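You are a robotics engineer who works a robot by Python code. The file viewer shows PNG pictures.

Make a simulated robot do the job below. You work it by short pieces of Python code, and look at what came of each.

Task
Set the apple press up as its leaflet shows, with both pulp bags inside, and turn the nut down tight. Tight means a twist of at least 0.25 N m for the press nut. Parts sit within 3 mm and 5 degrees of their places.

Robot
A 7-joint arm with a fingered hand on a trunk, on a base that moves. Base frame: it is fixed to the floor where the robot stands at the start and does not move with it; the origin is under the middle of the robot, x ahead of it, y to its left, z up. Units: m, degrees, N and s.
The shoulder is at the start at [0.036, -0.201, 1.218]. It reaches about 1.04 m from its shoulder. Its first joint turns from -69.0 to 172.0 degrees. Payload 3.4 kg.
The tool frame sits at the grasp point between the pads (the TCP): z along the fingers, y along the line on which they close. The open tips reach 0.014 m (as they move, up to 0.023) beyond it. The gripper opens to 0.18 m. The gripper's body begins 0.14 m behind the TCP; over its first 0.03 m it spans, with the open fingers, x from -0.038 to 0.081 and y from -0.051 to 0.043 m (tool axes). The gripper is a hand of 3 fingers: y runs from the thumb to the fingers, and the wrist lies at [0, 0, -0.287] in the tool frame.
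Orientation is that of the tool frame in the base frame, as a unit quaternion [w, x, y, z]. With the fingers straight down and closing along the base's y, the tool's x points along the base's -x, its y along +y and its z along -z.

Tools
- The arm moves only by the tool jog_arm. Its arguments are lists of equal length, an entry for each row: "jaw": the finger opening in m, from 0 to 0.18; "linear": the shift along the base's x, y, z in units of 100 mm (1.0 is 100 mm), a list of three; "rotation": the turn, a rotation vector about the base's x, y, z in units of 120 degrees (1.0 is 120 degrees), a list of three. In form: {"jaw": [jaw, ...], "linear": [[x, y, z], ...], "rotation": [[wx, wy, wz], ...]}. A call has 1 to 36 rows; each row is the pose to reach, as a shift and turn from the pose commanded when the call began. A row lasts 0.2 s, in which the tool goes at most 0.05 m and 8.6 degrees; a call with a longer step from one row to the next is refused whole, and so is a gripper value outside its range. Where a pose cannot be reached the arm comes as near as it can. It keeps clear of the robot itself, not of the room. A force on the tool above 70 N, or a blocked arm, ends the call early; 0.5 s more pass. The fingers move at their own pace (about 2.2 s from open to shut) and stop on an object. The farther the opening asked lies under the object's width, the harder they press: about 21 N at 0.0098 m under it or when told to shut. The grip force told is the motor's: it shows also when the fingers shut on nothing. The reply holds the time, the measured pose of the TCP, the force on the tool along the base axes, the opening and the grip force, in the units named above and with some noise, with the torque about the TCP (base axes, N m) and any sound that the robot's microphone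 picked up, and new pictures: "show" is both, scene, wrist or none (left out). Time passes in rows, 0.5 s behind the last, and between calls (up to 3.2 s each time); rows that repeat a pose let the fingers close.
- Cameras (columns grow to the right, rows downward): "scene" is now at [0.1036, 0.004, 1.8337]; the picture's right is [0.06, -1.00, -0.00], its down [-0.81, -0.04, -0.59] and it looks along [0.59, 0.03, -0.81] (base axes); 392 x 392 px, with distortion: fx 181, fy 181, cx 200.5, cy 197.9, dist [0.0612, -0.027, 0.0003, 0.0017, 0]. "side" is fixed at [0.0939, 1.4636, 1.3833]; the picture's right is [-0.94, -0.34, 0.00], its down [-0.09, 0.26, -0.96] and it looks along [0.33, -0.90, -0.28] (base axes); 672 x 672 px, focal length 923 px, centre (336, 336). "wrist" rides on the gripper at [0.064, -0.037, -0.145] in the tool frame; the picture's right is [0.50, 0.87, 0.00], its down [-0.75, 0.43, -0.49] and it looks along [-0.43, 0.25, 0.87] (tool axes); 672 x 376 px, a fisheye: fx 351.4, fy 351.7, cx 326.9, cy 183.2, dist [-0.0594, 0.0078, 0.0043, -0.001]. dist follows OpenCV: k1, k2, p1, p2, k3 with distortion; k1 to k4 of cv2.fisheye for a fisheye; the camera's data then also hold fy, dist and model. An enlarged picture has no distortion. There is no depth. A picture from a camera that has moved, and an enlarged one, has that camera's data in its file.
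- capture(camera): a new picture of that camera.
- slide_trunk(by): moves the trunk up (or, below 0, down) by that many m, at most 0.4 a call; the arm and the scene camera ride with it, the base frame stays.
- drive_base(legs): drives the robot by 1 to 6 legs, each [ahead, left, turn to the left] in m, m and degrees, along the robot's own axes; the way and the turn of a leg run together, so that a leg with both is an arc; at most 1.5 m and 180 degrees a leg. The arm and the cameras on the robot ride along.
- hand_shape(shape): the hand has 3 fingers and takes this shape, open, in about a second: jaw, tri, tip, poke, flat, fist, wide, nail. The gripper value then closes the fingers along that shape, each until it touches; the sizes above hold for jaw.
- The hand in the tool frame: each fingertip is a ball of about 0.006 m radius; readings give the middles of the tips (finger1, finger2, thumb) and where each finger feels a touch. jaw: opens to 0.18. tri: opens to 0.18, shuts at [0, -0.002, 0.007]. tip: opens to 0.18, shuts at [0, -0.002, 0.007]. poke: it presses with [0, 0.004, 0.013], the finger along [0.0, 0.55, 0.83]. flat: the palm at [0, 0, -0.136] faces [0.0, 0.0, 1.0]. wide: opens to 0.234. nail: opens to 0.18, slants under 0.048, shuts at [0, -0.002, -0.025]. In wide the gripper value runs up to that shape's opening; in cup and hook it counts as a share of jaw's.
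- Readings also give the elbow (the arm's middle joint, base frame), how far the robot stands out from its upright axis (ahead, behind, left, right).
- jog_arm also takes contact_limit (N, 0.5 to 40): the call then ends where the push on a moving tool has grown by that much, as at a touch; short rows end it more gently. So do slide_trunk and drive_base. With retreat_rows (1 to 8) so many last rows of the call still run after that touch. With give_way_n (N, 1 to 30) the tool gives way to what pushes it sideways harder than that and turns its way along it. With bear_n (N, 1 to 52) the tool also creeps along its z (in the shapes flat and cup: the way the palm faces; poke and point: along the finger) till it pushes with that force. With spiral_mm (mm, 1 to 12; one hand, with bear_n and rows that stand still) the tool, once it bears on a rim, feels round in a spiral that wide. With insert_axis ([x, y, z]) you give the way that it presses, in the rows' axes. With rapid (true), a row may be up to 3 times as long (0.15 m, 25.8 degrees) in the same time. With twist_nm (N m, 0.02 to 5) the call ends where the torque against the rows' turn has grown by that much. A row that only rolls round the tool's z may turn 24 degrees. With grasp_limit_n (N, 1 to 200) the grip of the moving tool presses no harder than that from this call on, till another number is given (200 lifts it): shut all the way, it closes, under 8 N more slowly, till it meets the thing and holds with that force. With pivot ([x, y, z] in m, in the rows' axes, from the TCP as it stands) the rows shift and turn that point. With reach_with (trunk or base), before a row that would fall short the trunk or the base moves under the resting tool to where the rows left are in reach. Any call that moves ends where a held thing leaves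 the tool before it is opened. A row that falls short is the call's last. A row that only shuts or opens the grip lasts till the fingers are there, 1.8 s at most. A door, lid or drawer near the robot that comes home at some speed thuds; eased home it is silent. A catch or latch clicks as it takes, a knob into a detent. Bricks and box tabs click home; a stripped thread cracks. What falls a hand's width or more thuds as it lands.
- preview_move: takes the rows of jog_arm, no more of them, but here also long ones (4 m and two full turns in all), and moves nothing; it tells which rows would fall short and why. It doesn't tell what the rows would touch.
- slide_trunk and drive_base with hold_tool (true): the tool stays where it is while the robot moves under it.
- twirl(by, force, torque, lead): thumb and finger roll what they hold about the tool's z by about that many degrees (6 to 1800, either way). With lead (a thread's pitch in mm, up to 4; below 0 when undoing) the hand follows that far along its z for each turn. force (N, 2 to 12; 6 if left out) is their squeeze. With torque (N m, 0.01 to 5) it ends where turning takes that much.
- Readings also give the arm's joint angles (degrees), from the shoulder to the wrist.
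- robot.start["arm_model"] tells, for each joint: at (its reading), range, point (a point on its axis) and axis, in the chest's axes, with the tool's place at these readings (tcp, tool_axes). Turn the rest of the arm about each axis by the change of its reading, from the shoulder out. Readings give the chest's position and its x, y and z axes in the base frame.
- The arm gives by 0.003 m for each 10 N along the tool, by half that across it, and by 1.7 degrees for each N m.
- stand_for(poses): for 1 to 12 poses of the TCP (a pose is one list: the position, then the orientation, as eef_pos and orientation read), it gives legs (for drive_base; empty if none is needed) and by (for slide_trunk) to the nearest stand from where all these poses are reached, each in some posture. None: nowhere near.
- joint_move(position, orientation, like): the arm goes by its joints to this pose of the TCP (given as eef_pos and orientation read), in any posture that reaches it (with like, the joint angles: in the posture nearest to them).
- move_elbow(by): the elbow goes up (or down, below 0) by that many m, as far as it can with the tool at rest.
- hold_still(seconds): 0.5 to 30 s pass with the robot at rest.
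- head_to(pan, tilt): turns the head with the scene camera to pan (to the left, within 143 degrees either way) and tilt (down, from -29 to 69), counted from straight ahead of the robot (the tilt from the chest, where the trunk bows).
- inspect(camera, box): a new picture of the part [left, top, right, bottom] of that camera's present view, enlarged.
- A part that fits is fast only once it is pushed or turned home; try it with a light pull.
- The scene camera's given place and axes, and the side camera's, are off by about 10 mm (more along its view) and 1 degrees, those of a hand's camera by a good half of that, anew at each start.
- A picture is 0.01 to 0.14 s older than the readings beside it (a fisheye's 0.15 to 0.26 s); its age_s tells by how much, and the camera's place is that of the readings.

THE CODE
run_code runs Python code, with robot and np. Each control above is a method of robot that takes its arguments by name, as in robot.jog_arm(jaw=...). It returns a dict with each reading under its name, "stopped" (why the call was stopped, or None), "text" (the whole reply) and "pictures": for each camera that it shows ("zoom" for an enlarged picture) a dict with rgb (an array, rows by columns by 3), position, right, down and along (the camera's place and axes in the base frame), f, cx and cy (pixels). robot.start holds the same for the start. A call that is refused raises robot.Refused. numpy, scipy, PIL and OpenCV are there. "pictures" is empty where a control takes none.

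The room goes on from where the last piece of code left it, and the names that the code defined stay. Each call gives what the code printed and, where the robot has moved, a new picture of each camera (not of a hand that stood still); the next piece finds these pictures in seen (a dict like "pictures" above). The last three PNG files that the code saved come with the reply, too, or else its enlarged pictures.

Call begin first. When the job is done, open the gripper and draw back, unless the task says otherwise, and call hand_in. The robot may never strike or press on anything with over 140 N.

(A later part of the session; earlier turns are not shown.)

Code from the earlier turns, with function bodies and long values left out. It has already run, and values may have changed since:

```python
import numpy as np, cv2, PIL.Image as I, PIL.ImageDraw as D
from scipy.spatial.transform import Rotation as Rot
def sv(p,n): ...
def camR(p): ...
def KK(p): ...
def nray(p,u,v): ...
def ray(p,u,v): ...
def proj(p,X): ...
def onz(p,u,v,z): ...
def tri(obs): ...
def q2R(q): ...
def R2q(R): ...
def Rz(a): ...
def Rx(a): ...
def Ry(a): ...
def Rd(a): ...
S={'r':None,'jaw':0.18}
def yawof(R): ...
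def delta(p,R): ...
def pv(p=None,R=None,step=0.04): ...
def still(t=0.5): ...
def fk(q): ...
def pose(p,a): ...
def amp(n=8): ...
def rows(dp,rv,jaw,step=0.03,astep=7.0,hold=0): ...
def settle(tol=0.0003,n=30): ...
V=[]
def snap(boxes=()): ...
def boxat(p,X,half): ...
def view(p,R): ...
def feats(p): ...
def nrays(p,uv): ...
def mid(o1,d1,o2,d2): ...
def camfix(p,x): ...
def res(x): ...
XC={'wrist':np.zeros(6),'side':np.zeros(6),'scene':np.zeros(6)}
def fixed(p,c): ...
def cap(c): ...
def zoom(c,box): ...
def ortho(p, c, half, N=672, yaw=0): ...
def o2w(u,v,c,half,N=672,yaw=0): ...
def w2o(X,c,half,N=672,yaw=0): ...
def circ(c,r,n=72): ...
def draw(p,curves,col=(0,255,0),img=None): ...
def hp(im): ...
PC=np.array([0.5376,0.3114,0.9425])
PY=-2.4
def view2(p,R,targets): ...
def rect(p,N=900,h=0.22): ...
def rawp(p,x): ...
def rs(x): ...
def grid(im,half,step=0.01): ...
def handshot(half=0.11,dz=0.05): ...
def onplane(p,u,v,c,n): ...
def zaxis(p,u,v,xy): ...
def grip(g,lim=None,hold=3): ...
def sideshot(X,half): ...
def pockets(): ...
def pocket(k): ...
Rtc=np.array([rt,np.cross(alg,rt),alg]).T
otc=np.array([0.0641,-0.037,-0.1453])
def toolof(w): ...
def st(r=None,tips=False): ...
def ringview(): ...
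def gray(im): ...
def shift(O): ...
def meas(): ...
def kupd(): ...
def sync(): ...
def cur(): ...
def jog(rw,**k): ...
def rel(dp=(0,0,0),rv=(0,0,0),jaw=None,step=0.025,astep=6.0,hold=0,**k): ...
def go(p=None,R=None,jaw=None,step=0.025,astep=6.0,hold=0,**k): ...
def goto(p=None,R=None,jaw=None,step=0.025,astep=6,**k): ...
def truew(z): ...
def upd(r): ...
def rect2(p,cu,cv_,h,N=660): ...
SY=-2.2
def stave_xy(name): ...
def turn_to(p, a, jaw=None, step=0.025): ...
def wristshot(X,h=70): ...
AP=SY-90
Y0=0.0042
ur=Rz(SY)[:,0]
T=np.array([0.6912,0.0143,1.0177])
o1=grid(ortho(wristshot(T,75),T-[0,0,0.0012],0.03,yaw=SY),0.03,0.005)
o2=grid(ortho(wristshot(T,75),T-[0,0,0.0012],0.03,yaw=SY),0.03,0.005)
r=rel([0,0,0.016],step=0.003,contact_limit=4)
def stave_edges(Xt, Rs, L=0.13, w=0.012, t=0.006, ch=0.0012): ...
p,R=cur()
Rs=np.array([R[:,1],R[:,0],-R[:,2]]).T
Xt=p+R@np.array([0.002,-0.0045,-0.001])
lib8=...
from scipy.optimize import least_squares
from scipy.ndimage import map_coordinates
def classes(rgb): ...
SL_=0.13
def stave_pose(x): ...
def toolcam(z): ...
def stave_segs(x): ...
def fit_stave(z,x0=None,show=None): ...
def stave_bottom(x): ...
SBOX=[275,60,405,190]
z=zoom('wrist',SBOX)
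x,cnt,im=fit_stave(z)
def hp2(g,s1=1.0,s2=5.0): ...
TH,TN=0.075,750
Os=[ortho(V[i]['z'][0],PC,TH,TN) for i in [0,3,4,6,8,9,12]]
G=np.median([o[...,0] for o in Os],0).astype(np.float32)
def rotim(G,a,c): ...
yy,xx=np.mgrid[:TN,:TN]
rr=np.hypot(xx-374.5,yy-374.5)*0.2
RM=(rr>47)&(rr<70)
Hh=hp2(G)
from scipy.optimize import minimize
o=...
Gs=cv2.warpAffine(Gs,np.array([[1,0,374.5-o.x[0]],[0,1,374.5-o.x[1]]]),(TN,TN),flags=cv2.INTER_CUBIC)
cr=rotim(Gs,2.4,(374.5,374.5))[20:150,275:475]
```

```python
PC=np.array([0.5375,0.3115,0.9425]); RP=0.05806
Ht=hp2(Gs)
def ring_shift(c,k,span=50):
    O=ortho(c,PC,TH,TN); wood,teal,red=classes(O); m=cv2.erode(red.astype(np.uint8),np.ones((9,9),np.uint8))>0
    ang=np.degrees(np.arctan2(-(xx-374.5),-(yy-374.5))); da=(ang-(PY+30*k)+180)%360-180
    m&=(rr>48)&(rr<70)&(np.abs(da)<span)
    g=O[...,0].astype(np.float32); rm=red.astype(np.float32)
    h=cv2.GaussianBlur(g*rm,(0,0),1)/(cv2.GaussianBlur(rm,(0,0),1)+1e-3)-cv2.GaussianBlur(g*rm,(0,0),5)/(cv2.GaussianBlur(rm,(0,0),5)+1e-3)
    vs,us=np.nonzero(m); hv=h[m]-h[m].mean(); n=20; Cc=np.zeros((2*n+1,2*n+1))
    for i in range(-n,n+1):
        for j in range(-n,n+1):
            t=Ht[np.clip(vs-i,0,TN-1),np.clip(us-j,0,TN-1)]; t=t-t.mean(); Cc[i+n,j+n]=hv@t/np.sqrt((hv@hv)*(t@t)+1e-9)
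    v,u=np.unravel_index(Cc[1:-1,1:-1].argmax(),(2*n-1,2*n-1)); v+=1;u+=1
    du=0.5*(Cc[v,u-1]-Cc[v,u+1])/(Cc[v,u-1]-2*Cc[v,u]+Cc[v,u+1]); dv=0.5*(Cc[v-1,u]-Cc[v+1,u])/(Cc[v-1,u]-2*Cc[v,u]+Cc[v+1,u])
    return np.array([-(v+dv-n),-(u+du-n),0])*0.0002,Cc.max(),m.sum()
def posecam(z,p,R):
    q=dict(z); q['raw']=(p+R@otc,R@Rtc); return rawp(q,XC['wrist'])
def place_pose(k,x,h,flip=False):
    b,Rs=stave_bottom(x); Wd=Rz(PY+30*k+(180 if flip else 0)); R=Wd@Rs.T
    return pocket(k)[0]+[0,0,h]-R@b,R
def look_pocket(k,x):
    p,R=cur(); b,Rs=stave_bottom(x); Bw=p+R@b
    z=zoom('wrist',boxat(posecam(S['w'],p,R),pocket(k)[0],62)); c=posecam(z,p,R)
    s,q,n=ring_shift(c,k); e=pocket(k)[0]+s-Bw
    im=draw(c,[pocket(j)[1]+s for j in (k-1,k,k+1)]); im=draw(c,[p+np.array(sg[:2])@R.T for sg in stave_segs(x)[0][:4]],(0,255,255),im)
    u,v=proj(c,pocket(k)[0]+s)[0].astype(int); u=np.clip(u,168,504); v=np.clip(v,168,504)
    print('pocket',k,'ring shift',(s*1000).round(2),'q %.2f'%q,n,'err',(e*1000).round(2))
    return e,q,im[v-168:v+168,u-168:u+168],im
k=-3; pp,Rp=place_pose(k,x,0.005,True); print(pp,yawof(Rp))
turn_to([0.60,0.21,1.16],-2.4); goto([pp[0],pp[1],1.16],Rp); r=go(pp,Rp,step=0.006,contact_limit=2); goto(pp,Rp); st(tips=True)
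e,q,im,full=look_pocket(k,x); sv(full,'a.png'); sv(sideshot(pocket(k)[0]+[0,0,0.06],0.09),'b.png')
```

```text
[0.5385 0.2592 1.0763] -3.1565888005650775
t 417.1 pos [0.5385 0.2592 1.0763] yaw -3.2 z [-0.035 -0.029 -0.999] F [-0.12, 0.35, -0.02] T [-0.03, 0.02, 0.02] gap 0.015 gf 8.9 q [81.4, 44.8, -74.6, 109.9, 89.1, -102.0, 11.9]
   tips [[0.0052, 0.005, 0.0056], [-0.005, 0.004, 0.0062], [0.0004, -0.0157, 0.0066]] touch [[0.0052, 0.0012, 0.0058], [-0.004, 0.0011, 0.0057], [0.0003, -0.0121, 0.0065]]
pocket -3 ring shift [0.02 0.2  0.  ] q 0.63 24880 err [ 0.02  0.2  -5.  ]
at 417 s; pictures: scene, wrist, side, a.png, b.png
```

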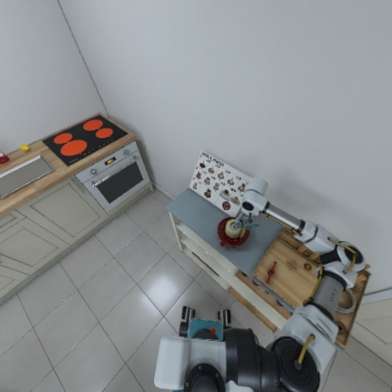

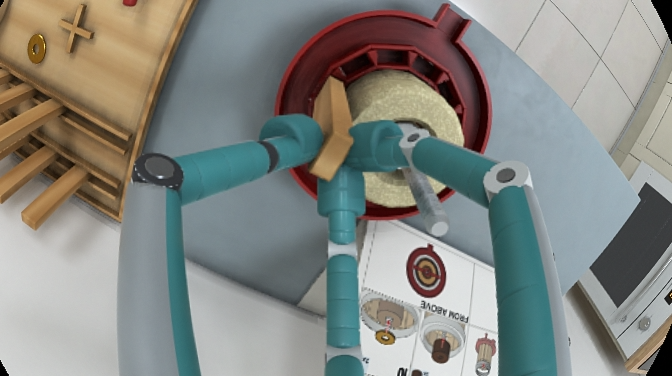

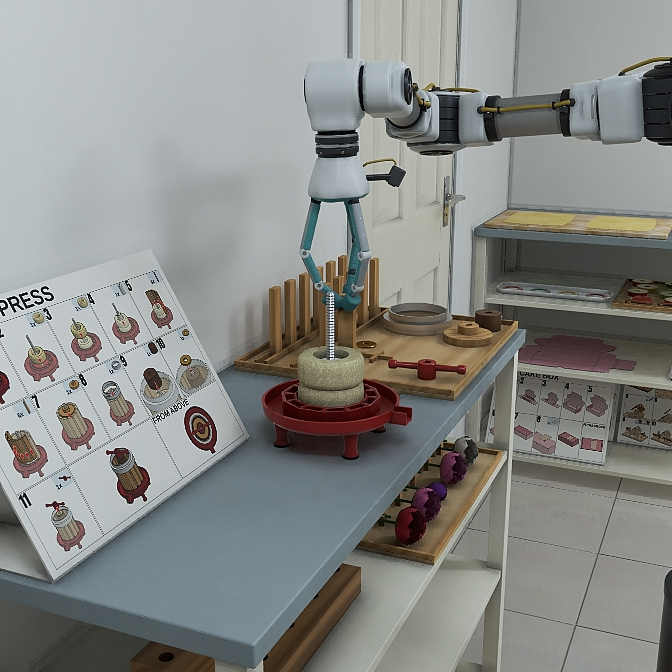

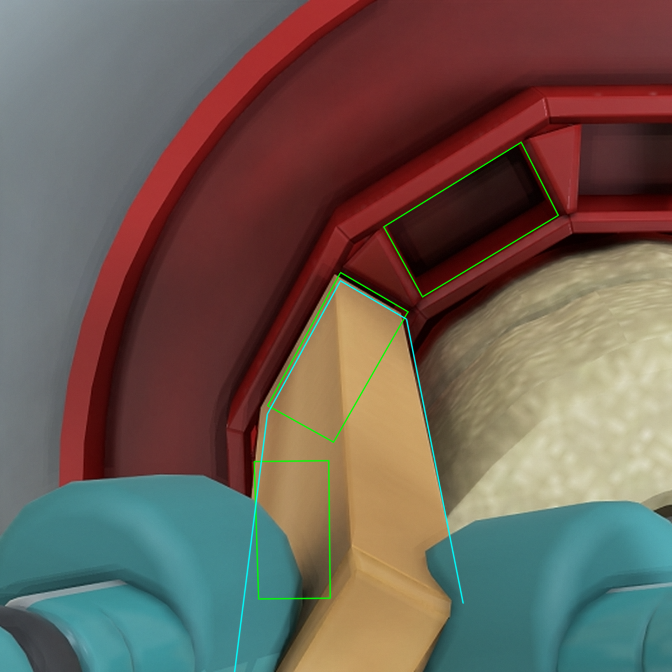

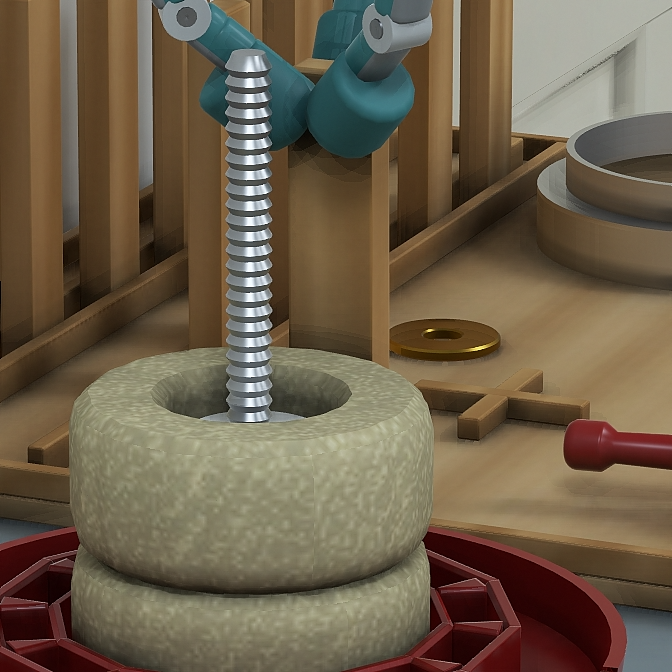

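```python
def look_pocket(k,x):
    p,R=cur(); z=zoom('wrist',[268,45,408,185]); c=posecam(z,p,R)
    x,cnt,_=fit_stave(z,x); b,Rs=stave_bottom(x); Bw=p+R@b
    s,q,n=ring_shift(c,k); e=pocket(k)[0]+s-Bw
    Ws=R@Rs; dy=(np.degrees(np.arctan2(Ws[1,0],Ws[0,0]))-(PY+30*k)+90)%180-90
    im=draw(c,[pocket(j)[1]+s for j in (k-1,k,k+1)]); im=draw(c,[p+np.array(sg[:2])@R.T for sg in stave_segs(x)[0]],(0,255,255),im)
    print('pocket',k,'ring',(s[:2]*1000).round(2),'q %.2f'%q,'err',(e*1000).round(2),'tilt',np.degrees(Ws[:2,2]).round(1),'dyaw %.1f'%dy,cnt)
    return x,e,q,cnt,im
x,e,q,cnt,im=look_pocket(k,x)
rel([e[0],e[1],e[2]+0.003],hold=1); still()
x,e,q,cnt,im=look_pocket(k,x); sv(im,'a.png')
```

```text
pocket -3 ring [-0.02  0.15] q 0.63 err [ 0.64  1.65 -5.08] tilt [0.4 0.8] dyaw -0.5 [14 14  6  9  6 14]
pocket -3 ring [-0.15 -0.22] q 0.57 err [-0.21 -0.39 -2.96] tilt [0.4 0.8] dyaw -0.7 [14 14  7  9  6 14]
at 418 s; pictures: scene, wrist, side, a.png
```

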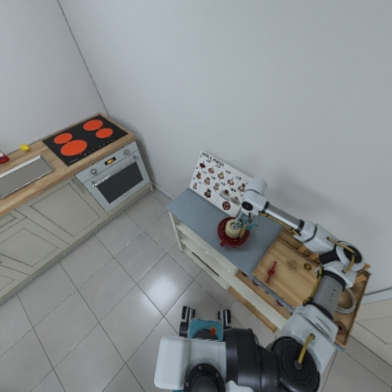

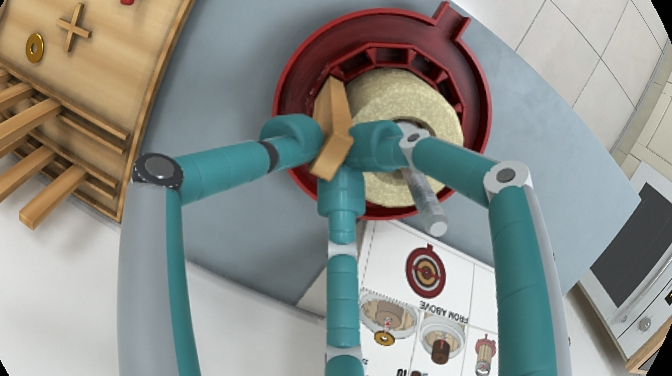

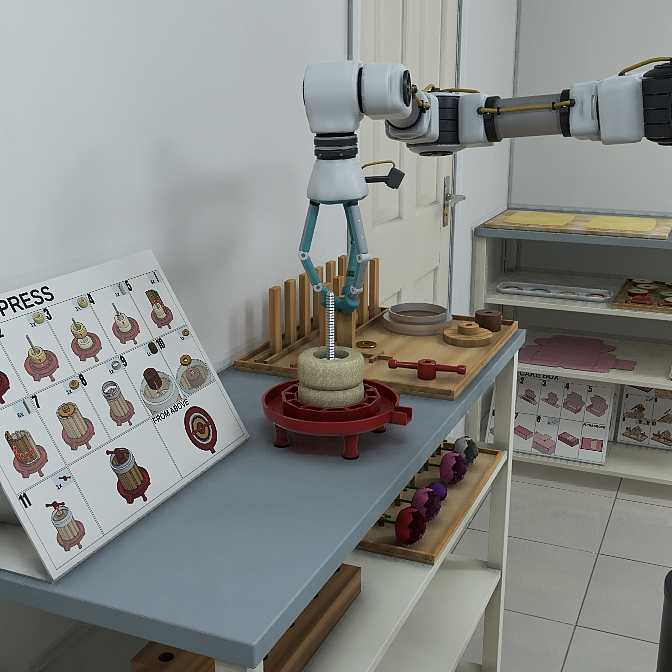

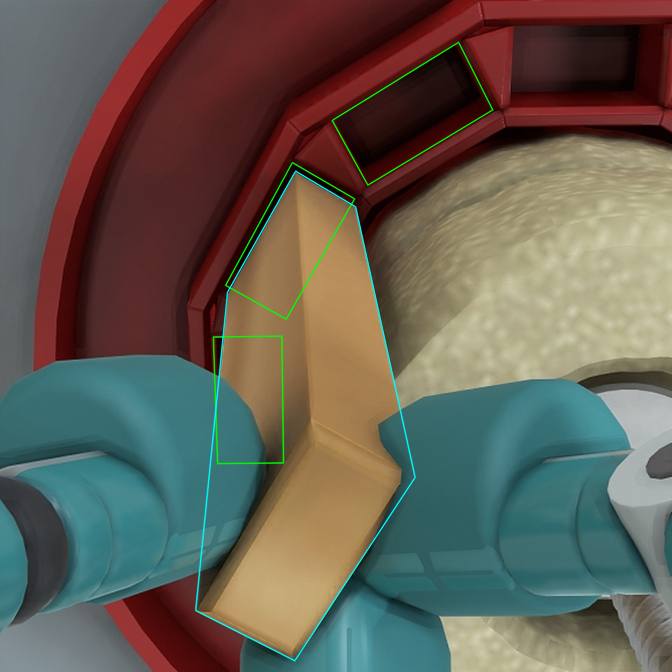

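```python
p0,_=cur(); r=rel([-0.0002,-0.0003,-0.026],step=0.0015,contact_limit=2.5); still(); st(tips=True); print('went',cur()[0]-p0)
x2,e,q,cnt,im=look_pocket(k,x); sv(im,'a.png')
```

```text
[stopped] stopped in row 18: the force on the tool changed by as much as was asked; the commanded pose now lies on the r [0.5391, 0.2613, 1.0517]
t 422.9 pos [0.5387 0.2612 1.0523] yaw -3.0 z [-0.037 -0.028 -0.999] F [-0.13, 0.17, 1.12] T [-0.02, 0.02, 0.04] gap 0.0159 gf 8.3 q [79.3, 44.6, -75.6, 109.6, 86.8, -100.2, 11.4]
   tips [[0.0061, 0.0039, 0.0052], [-0.005, 0.0041, 0.0055], [-0.001, -0.0155, 0.0061]] touch [[0.0049, 0.0012, 0.006], [-0.0035, 0.0012, 0.0048], [0.0001, -0.0121, 0.0062]]
went [-0.0005  0.0002 -0.0217]
pocket -3 ring [-0.31  0.09] q 0.59 err [-2.34 -2.04 18.79] tilt [-0.7 -0. ] dyaw -0.2 [14 14  5  3  6 14]
at 423 s; pictures: scene, wrist, side, a.png
```

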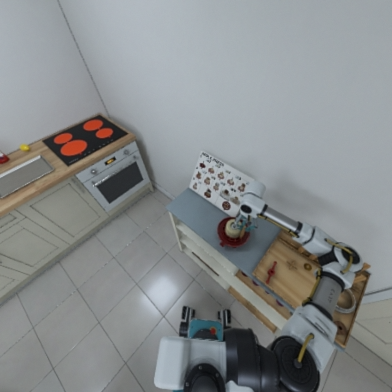

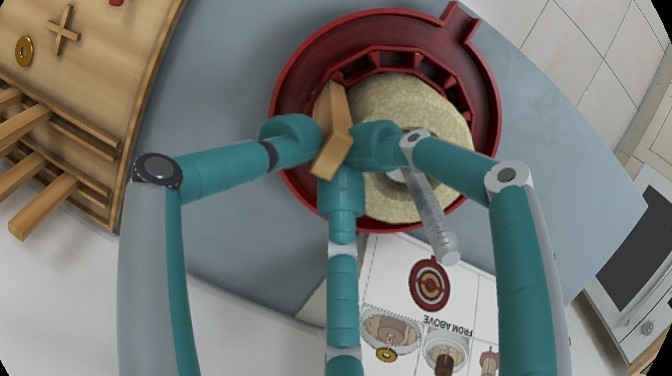

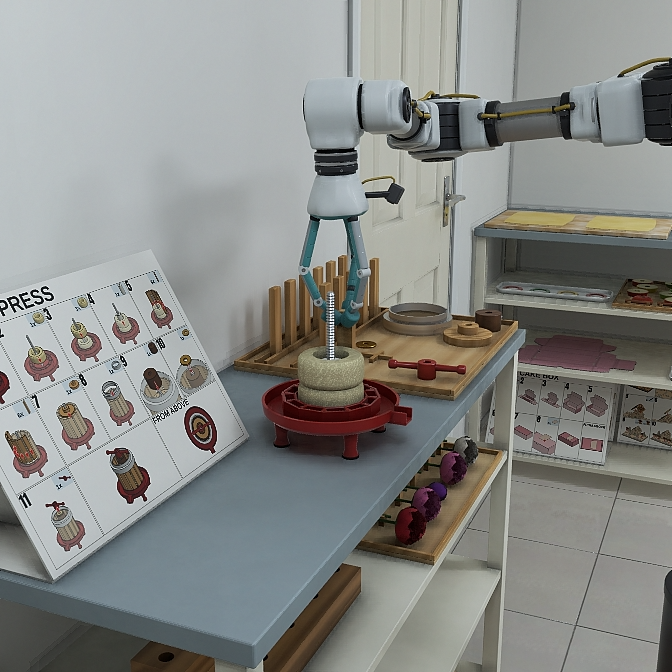

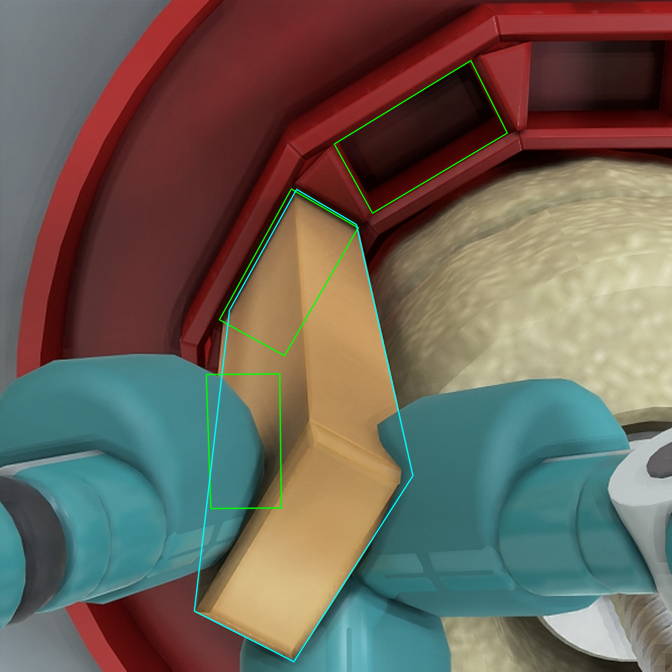

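```python
grip(0.03,hold=2); st(tips=True); rel([0,0,0.024],step=0.006); go(cur()[0]+[0,0,0.02],Rd(-2.4)); still()
def cage(ks): return [c for k in ks for c in stave_edges(pocket(k)[0]+[0,0,0.1115],Rz(PY+30*k))]
sv(draw(wristshot(pocket(k)[0]+[0,0,0.07],70),cage([k])),'a.png')
```

```text
t 424.4 pos [0.5387 0.2612 1.0523] yaw -3.0 z [-0.037 -0.028 -0.999] F [-0.18, 0.06, 0.49] T [0.03, -0.04, -0.03] gap 0.03 gf 0.2 q [79.2, 44.7, -75.6, 109.6, 86.8, -100.2, 11.4]
   tips [[0.0182, 0.0118, 0.0069], [-0.0184, 0.0097, 0.0074], [-0.0002, -0.0209, 0.0065]] touch None
at 428 s; pictures: scene, wrist, side, a.png
```

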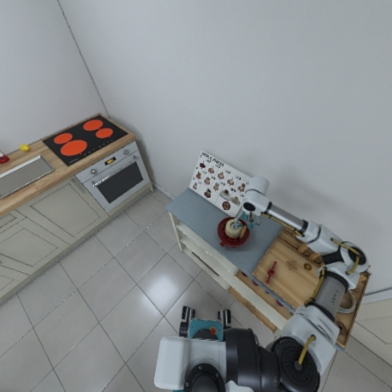

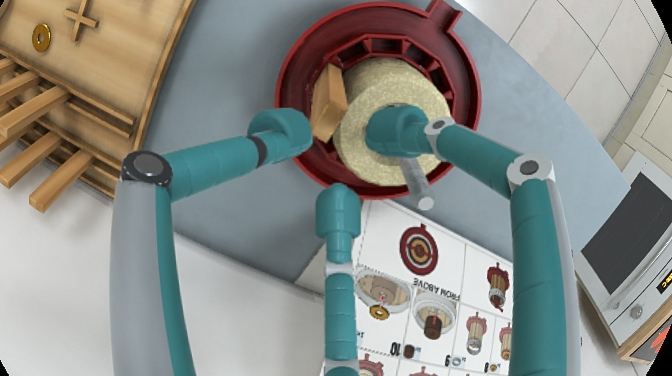

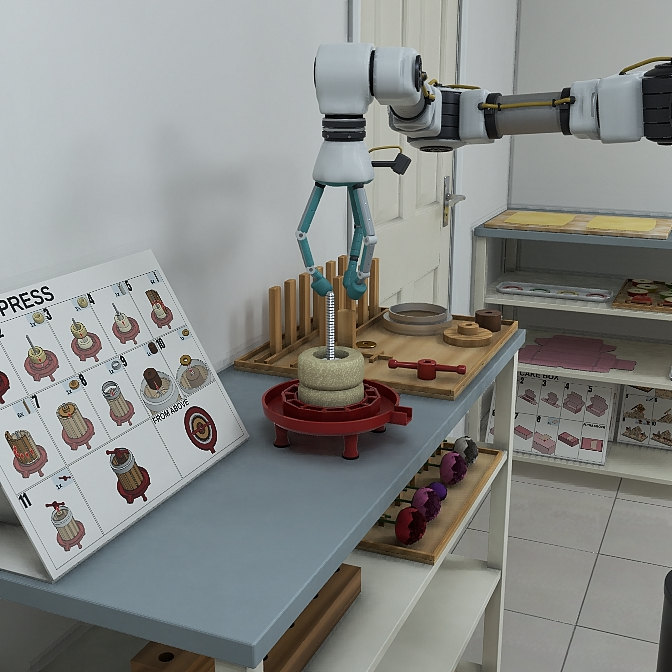

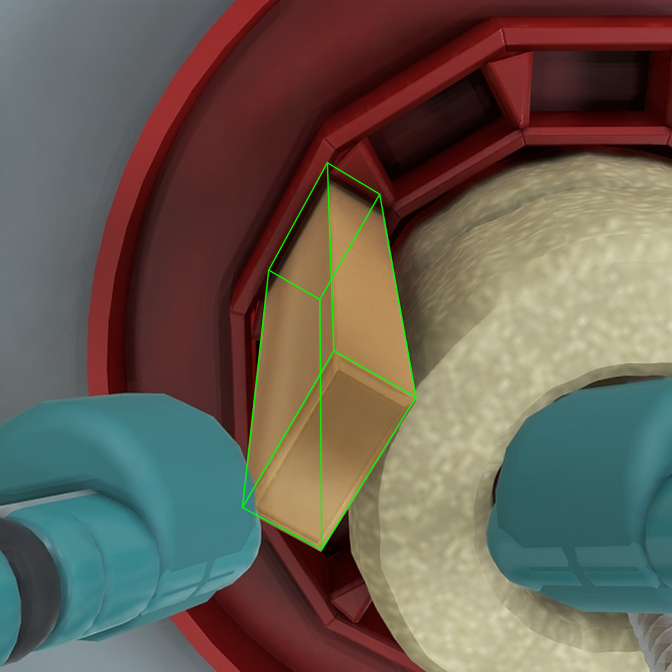

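```python
def find_top(T):
    z=wristshot(T,62); half=0.025; N=400; O=ortho(z,T-[0,0,0.0012],half,N,yaw=SY); wood,teal,red=classes(O)
    g=cv2.GaussianBlur(O.astype(np.float32),(0,0),1.0); ok=cv2.erode((~teal&(O.sum(2)>10)).astype(np.uint8),np.ones((7,7),np.uint8))
    gx=np.minimum(np.abs(cv2.Sobel(g,cv2.CV_32F,1,0)).sum(2),50)*ok; gy=np.minimum(np.abs(cv2.Sobel(g,cv2.CV_32F,0,1)).sum(2),50)*ok
    kx=np.zeros((97,193),np.float32); kx[4:-4,0]=1; kx[4:-4,-1]=1.5; ky=np.zeros((97,193),np.float32); ky[0,4:-4]=0.75; ky[-1,4:-4]=0.5
    sc=cv2.filter2D(gx,-1,kx/kx.sum())+cv2.filter2D(gy,-1,ky/ky.sum()); m=sc[150:250,150:250]; v,u=np.unravel_index(m.argmax(),m.shape); u+=150; v+=150
    X=o2w(u,v,T,half,N,SY); im=O.copy(); cv2.rectangle(im,(int(u-96),int(v-48)),(int(u+96),int(v+48)),(0,255,0),1)
    return X,float(m.max()),im
def pick(name):
    s_=stave_xy(name)+[0.0026,0.0003]; T=np.array([s_[0],s_[1],1.0177]); ims=[]
    p,R=cur()
    if p[2]<1.125: go([p[0],p[1],1.13])
    turn_to([0.64,0.5*(p[1]+T[1]),1.13],AP,jaw=0.032); go(T+Y0*ur+[0,0,0.08],Rd(AP)); goto(T+Y0*ur+[0,0,0.022],Rd(AP))
    X,sc,im=find_top(T); ims.append(im); print(name,'hover',((X-T)*1000).round(1),'score %.0f'%sc)
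    assert sc>35 and np.linalg.norm(X-T)<0.005, 'stave not found'
    r=go(X+Y0*ur+[0,0,-0.001],Rd(AP),step=0.004,contact_limit=2); assert not r['stopped']; still()
    X2,sc,im=find_top(X); ims.append(im); p,R=cur(); d=X2+Y0*ur-p; d[2]=0; print('  down',(d*1000).round(1),'score %.0f'%sc); S['pim']=np.hstack(ims)
    assert sc>35 and np.linalg.norm(d)<0.004, 'stave moved'
    if np.linalg.norm(d)>0.0005: rel(d)
    grip(0.0,lim=6,hold=5); grip(0.0,lim=12,hold=2); r=still(); print('  grip',r['finger_gap'],r['grasp_force'],r['fingertips'])
    assert r.get('touch') and all(t is not None for t in r['touch']) and r['finger_gap']>0.009
    r=rel([0,0,0.016],step=0.003,contact_limit=4); assert not r['stopped']
    r=go(cur()[0]*[1,1,0]+[0,0,1.165],step=0.018); assert not r['stopped']
def carry(k):
    a=PY+30*k-90
    r=turn_to([0.66,0.21,1.19],a,step=0.022); assert not r['stopped']
    x,cnt,im=fit_stave(zoom('wrist',SBOX)); print('  in hand',(x[:3]*1000).round(1),np.degrees(x[3:]).round(1),cnt); S['him']=im
    assert cnt[0]>=8 and cnt[1]>=8 and np.abs(np.degrees(x[3:])).max()<7
    pp,Rp=place_pose(k,x,0.005)
    go([0.64,0.23,1.235],Rp); r=goto([pp[0],pp[1],1.235],Rp,step=0.02); assert not r['stopped']
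    x,cnt,im=fit_stave(zoom('wrist',SBOX),x) if False else (x,cnt,im)
    r=go(pp+[0,0,0.004],Rp,step=0.006,contact_limit=2); assert not r['stopped']; still()
    return x
def align(k,x,n=3):
    for i in range(n):
        x,e,q,cnt,im=look_pocket(k,x); S['aim']=im
        assert q>0.4 and cnt[0]>=7 and cnt[1]>=7 and np.linalg.norm(e[:2])<0.006, 'check'
        if np.linalg.norm(e[:2])<0.0005 and abs(e[2]+0.003)<0.0012: break
        if i==n-1: break
        r=rel([e[0],e[1],e[2]+0.003],hold=1); still()
    return x,e
k=-2; pick('F1'); sv(S['pim'],'a.png'); x=carry(k); x,e=align(k,x); sv(S['aim'],'b.png'); st(); sv(sideshot(pocket(k)[0]+[0,0,0.1],0.09),'c.png')
```

```text
F1 hover [-1. -1.  0.] score 88
  down [-0.2  0.8  0. ] score 92
  grip 0.0162 12.0 [[0.0057, 0.0043, 0.0044], [-0.0076, 0.0041, 0.005], [-0.0001, -0.0145, 0.0076]]
  in hand [-0.8 -4.7 -1. ] [-3.1  0.5  0.6] [14 14 17  6  6  5]
pocket -2 ring [ 1.18 -1.23] q 0.55 err [-0.92 -0.74 -8.92] tilt [-1.   0.3] dyaw -0.5 [ 7 14 17  4  7  7]
pocket -2 ring [ 1.43 -0.49] q 0.53 err [ 0.35  0.61 -2.92] tilt [-0.9  0.2] dyaw -0.6 [ 0 14 17  4  6  6]
Traceback (most recent call last):
  File "code57", line 43, in <module>
    k=-2; pick('F1'); sv(S['pim'],'a.png'); x=carry(k); x,e=align(k,x); sv(S['aim'],'b.png'); st(); sv(sideshot(pocket(k)[0]+[0,0,0.1],0.09),'c.png')
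                                                            ~~~~~^^^^^
  File "code57", line 38, in align
    assert q>0.4 and cnt[0]>=7 and cnt[1]>=7 and np.linalg.norm(e[:2])<0.006, 'check'
           ^^^^^^^^^^^^^^^^^^^^^^^^^^^^^^^^^^^^^^^^^^^^^^^^^^^^^^^^^^^^^^^^^
AssertionError: check
at 470 s; pictures: scene, wrist, side, a.png
```

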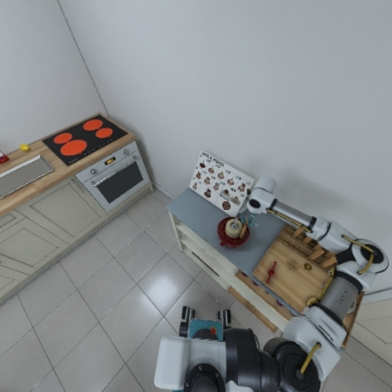

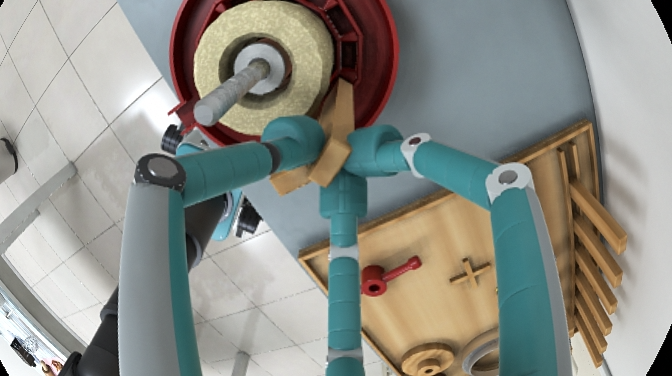

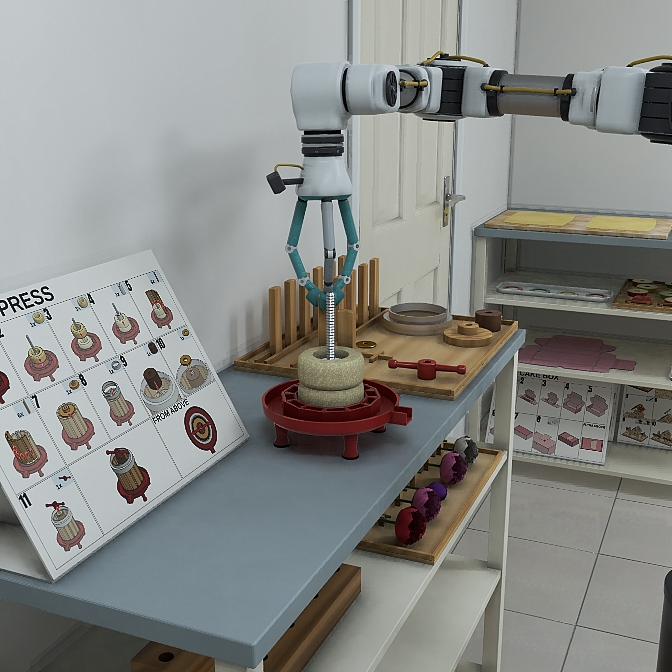

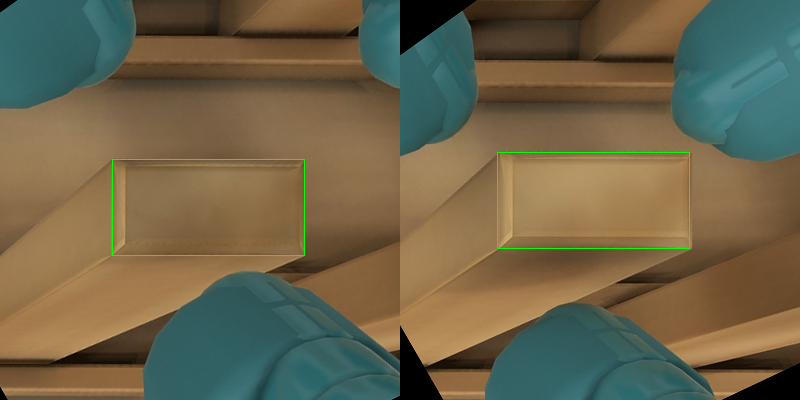

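```python
z=zoom('wrist',[305,55,375,125]); wood,teal,red=classes(z['rgb']); m=z['rgb'].copy(); m[~wood]//=3
sv(np.hstack([S['aim'],z['rgb']]),'b.png'); st()
hsv=cv2.cvtColor(z['rgb'],cv2.COLOR_RGB2HSV_FULL); print(hsv[330,200:330:8])
```

```text
t 469.9 pos [0.5665 0.2557 1.0741] yaw -151.8 z [-0.034  0.045 -0.998] F [0.1, -0.28, -0.51] T [0.0, -0.02, -0.02] gap 0.0159 gf 12.5 q [94.4, 48.7, -91.4, 107.8, 94.8, -88.1, 155.5]
[[ 31  85 111]
 [ 33  83 108]
 [ 32  86 107]
 [ 32  87 105]
 [ 32  82 112]
 [ 32  85 120]
 [ 25  95  89]
 [  8 222  39]
 [  3 224  49]
 [  3 232  33]
 [  0 225  17]
 [ 10 179  60]
 [  9 179  60]
 [ 11 174  57]
 [ 12 157  57]
 [ 19 144  90]
 [ 20 133 127]]
at 470 s; pictures: b.png
```

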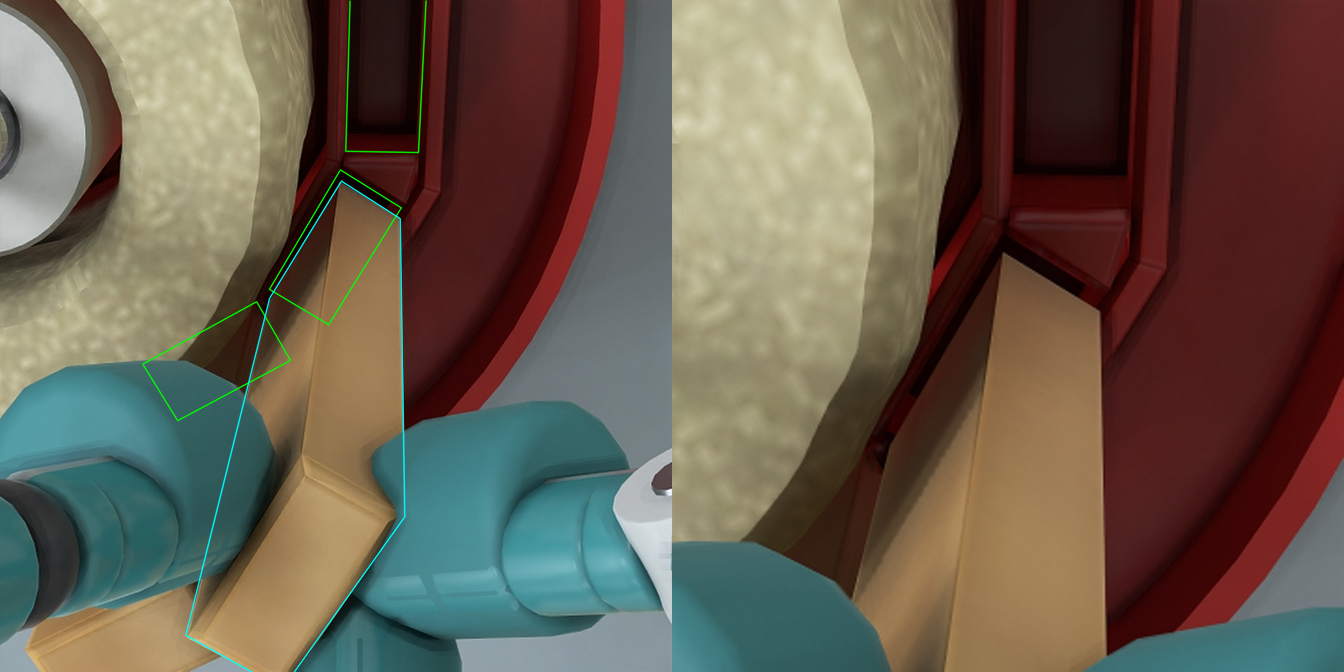

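```python
def classes(rgb):
    h=cv2.cvtColor(cv2.GaussianBlur(rgb,(0,0),0.8),cv2.COLOR_RGB2HSV_FULL).astype(float); H=h[...,0]*360/256; Sx=h[...,1]/255
    wood=((H>10)&(H<43)&(Sx>0.25)); teal=((H>160)&(H<200)&(Sx>0.3)); red=(((H<8)|(H>340))&(Sx>0.4))
    return wood,teal,red
def align(k,x,n=3):
    for i in range(n):
        x,e,q,cnt,im=look_pocket(k,x); S['aim']=im
        assert q>0.35 and (cnt[0]>=7 or cnt[2]>=7) and cnt[1]>=7 and np.linalg.norm(e[:2])<0.006, 'check'
        if np.linalg.norm(e[:2])<0.0006 and abs(e[2]+0.003)<0.0012: break
        if i==n-1: break
        r=rel([e[0],e[1],e[2]+0.003],hold=1); still()
    return x,e
def insert(k,x,e):
    p0,_=cur()
    r=rel([e[0]*0.5,e[1]*0.5,e[2]-0.0225],step=0.0015,contact_limit=2.5); r2=still(); p,R=cur(); depth=p0[2]-p[2]+e[2]
    print('  depth %.1f'%(depth*1000),'F',r2['mean force'],'gap',r2['finger_gap'],r2['grasp_force'])
    return depth
def release(k):
    grip(0.027,hold=2); r=still(); print('  open',r['mean force'],r.get('touch'))
    r=rel([0,0,0.024],step=0.004,contact_limit=2); assert not r['stopped']
    r=rel([0,0,0.045],step=0.012); still()
    S['rim']=draw(wristshot(pocket(k)[0]+[0,0,0.07],70),cage([j for j in (k-1,k) if j>=-3]))
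x,e=align(k,x); d=insert(k,x,e); st(tips=True); sv(sideshot(pocket(k)[0]+[0,0,0.12],0.07),'a.png')
assert d>0.016
release(k); sv(S['rim'],'b.png')
```

```text
pocket -2 ring [ 1.16 -0.73] q 0.50 err [ 0.    0.35 -3.01] tilt [-0.9  0.2] dyaw -0.8 [14 14 17  1  8  6]
  [stopped] stopped in row 18: the force on the tool changed by as much as was asked; the commanded pose now lies on the r [0.5668, 0.2557, 1.0518]
  depth 19.0 F [0.51, -0.1, 1.27] gap 0.016 12.0
t 474.7 pos [0.5662 0.256  1.052 ] yaw -152.0 z [-0.035  0.041 -0.999] F [0.51, -0.1, 1.27] T [0.02, 0.02, -0.01] gap 0.016 gf 12.0 q [92.4, 48.6, -92.1, 107.9, 92.6, -86.7, 155.8]
   tips [[0.0038, 0.0066, 0.0036], [-0.0048, 0.0058, 0.0039], [0.0002, -0.0141, 0.0058]] touch [[0.0025, 0.004, 0.0054], [-0.0029, 0.0038, 0.0045], [0.0003, -0.0105, 0.0059]]
  open [-0.09, 0.33, 0.14] None
at 481 s; pictures: scene, wrist, side, a.png, b.png
```

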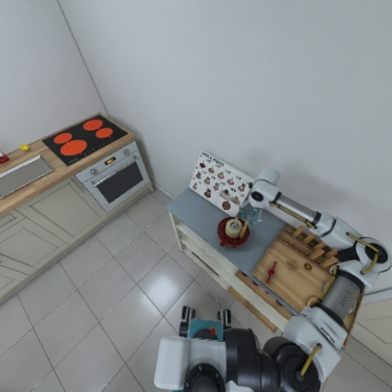

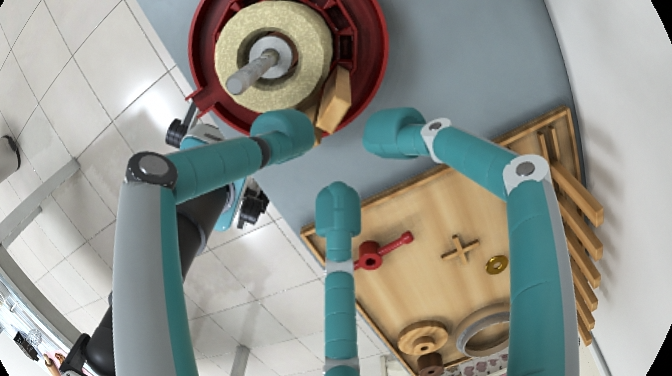

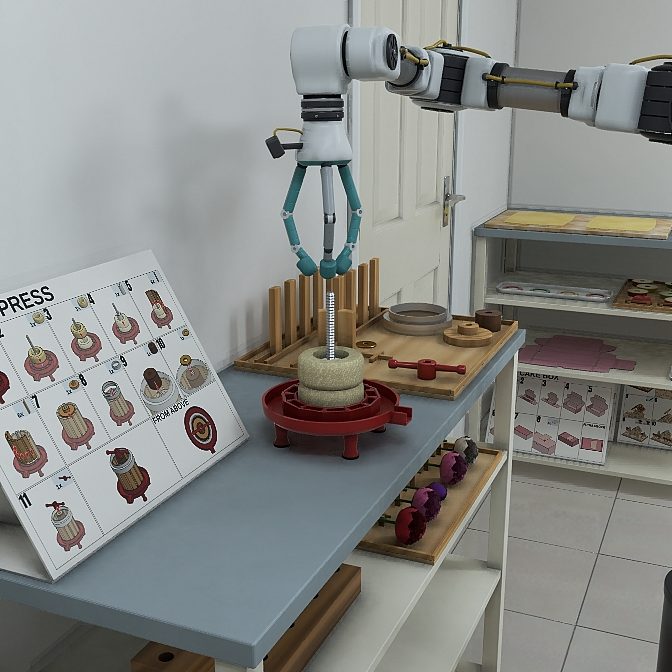

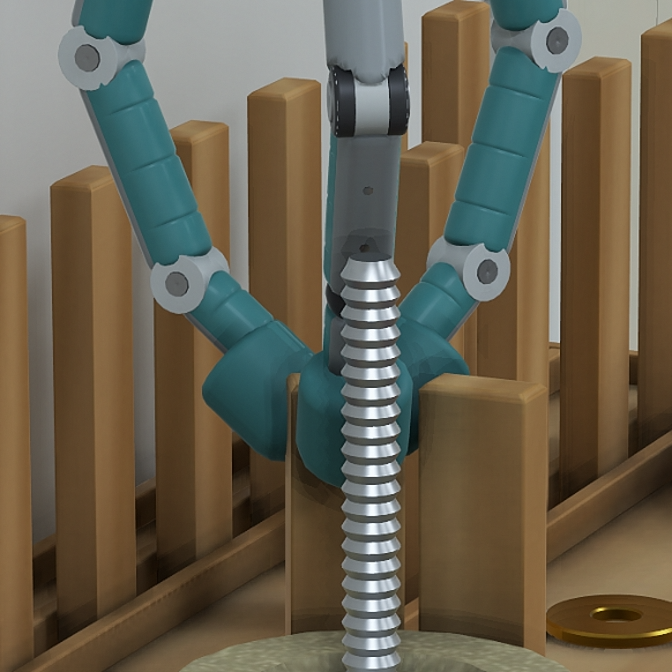

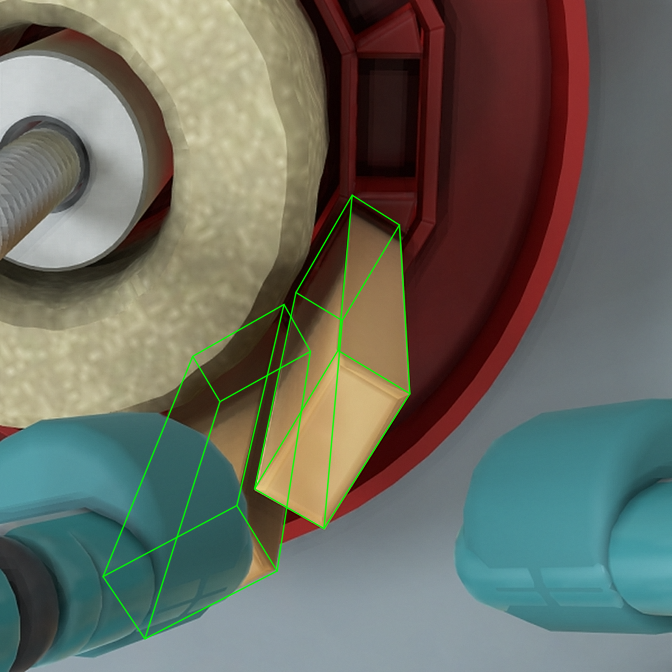

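```python
def do(name,k):
    global x,e
    pick(name); x=carry(k); x,e=align(k,x); d=insert(k,x,e)
    assert 0.0165<d<0.0215, 'not seated'
    release(k); return np.hstack([cv2.resize(S['aim'],(448,448),interpolation=cv2.INTER_AREA),cv2.resize(S['rim'],(448,448),interpolation=cv2.INTER_AREA)])
out=[]
for name,k in (('F2',-1),('F3',0)):
    out.append(do(name,k)); sv(np.vstack(out),'a.png')
```

```text
F2 hover [-0.9  0.6  0. ] score 92
  down [-0.2 -1.6  0. ] score 93
  grip 0.0155 8.3 [[0.008, 0.0063, 0.005], [-0.0082, 0.0052, 0.0055], [0.0004, -0.014, 0.0073]]
  in hand [ 0.8 -4.3 -1. ] [-0.8 -0.4 -1.1] [14 14 17  6  8  8]
pocket -1 ring [ 1.71 -0.04] q 0.54 err [ 1.4  -0.3  -9.04] tilt [-0.1  0. ] dyaw -0.7 [ 7 14 17  1  9 11]
pocket -1 ring [1.88 0.71] q 0.56 err [ 0.3   0.91 -3.06] tilt [-0.1  0. ] dyaw -0.7 [ 9 14 17  1  9 10]
pocket -1 ring [ 1.66 -0.13] q 0.56 err [-0.13 -0.76 -3.01] tilt [-0.1  0. ] dyaw -0.7 [ 7 14 17  2  9  8]
  [stopped] stopped in row 18: the force on the tool changed by as much as was asked; the commanded pose now lies on the r [0.5921, 0.2778, 1.0523]
  depth 19.0 F [0.24, -0.22, 0.95] gap 0.0154 8.2
  open [0.22, -0.14, 0.35] None
F3 hover [-2.7  0.3  0. ] score 94
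  down [ 0.4 -1.1  0. ] score 93
  grip 0.0125 12.1 [[0.0049, 0.0069, 0.0056], [-0.0036, 0.0063, 0.0045], [0.0002, -0.0131, 0.0068]]
  in hand [ 0.4 -3.9 -1. ] [-2.8  0.1 -0.2] [14 14 18  6  6  5]
pocket 0 ring [ 1.42 -0.04] q 0.61 err [  1.49  -1.07 -11.38] tilt [-0.2  0.2] dyaw 0.2 [13 14 18  0  6  8]
pocket 0 ring [2.04 0.49] q 0.60 err [ 0.62  1.1  -0.69] tilt [ 0.  -0.1] dyaw -1.1 [10 14 18  1  5  6]
pocket 0 ring [1.78 0.15] q 0.57 err [ 0.04 -0.35 -3.38] tilt [ 0.  -0.1] dyaw -0.5 [12 14 18  1  4  7]
  [stopped] stopped in row 18: the force on the tool changed by as much as was asked; the commanded pose now lies on the r [0.6005, 0.3083, 1.0527]
  depth 18.3 F [-0.17, -0.1, 1.42] gap 0.0132 12.2
  open [-0.28, 0.25, -0.02] None
at 588 s; pictures: scene, wrist, side, a.png
```

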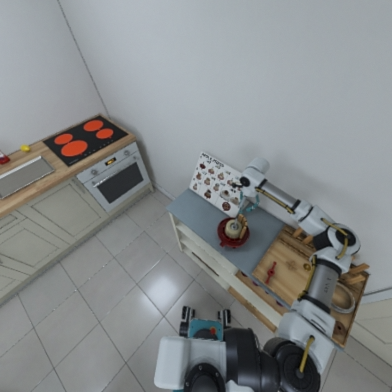

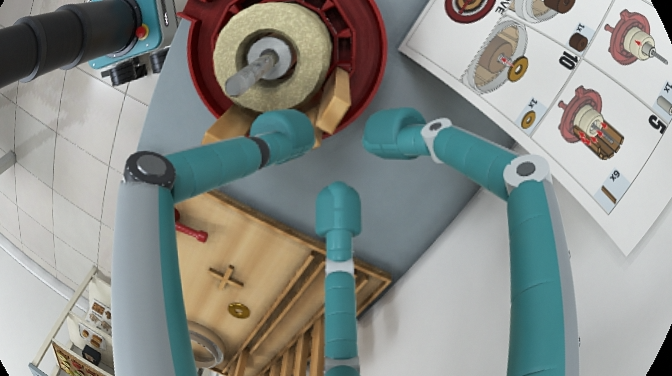

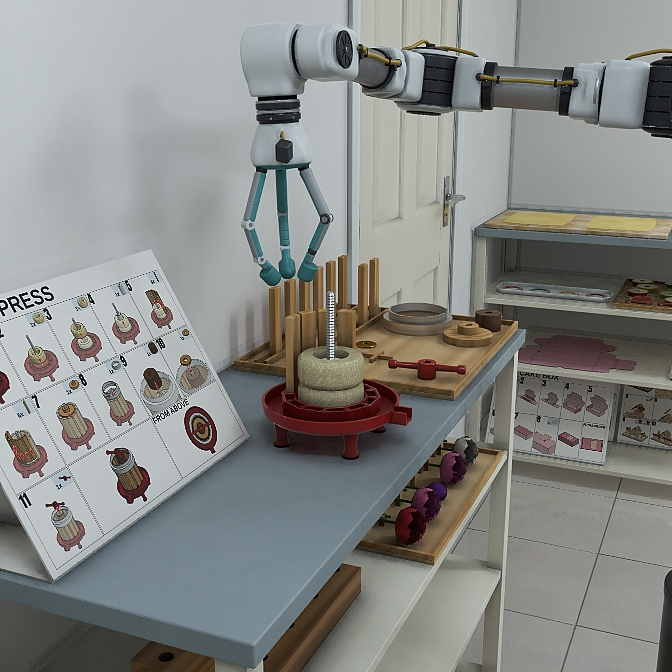

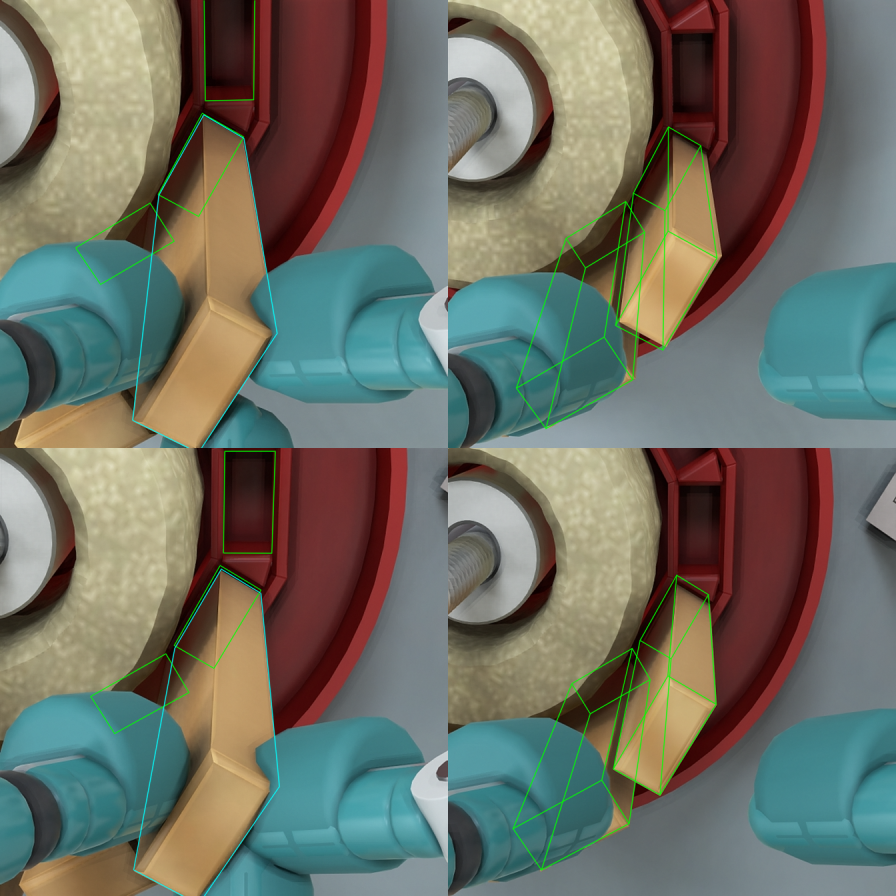

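```python
src=lib8.replace("x_scale=sig); x=so.x","x_scale=sig,bounds=([-1,-1,-0.0012,-1,-1,-1],[1,1,-0.0008,1,1,1])); x=so.x")
cl=classes; exec(src); classes=cl
out=[]
for name,k in (('F4',1),('F5',2)):
    out.append(do(name,k)); sv(np.vstack(out),'a.png')
```

```text
F4 hover [-1.7  0.6  0. ] score 97
  down [-0.8  1.4  0. ] score 95
  grip 0.0151 8.8 [[0.0069, 0.0046, 0.0061], [-0.0074, 0.0046, 0.006], [-0.0003, -0.0144, 0.0067]]
  in hand [-2.3 -5.2 -0.9] [-2.  -0.1  0.6] [14 14 16  7  4  8]
pocket 1 ring [0.13 0.51] q 0.66 err [ 0.78  0.14 -9.49] tilt [ 0.  -0.1] dyaw 0.3 [12 14 16  0  4  6]
pocket 1 ring [0.48 0.49] q 0.63 err [ 0.14  0.12 -2.94] tilt [-0.  -0.1] dyaw 0.4 [ 9 14 16  1  4  3]
  [stopped] stopped in row 17: the force on the tool changed by as much as was asked; the commanded pose now lies on the r [0.5923, 0.343, 1.0532]
  depth 18.0 F [-0.35, -0.41, 1.26] gap 0.0143 8.7
  open [-0.11, 0.15, -0.05] None
F5 hover [-3.   1.1  0. ] score 99
  down [ 0.2 -0.9  0. ] score 98
  grip 0.0161 8.4 [[0.0081, 0.006, 0.0057], [-0.0077, 0.006, 0.006], [0.0001, -0.0135, 0.0071]]
  in hand [ 1.1 -4.3 -0.9] [-1.8 -0.6 -0.8] [14 14 17  9 11 14]
pocket 2 ring [0.65 0.21] q 0.66 err [ 0.53  0.54 -9.25] tilt [-0.1  0.2] dyaw -0.9 [ 8 14 17  0  8 12]
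pocket 2 ring [1.07 0.59] q 0.61 err [ 0.5   0.51 -2.83] tilt [-0.1  0.2] dyaw -1.0 [ 7 14 17  1 10  8]
pocket 2 ring [1.36 0.95] q 0.60 err [ 0.38  0.48 -2.86] tilt [-0.1  0.2] dyaw -0.8 [ 7 14 17  0 10  9]
  [stopped] stopped in row 17: the force on the tool changed by as much as was asked; the commanded pose now lies on the r [0.5729, 0.3639, 1.0512]
  depth 19.2 F [-0.15, -0.19, 0.48] gap 0.0151 8.8
  open [0.0, 0.27, 0.1] None
at 703 s; pictures: scene, wrist, side, a.png
```

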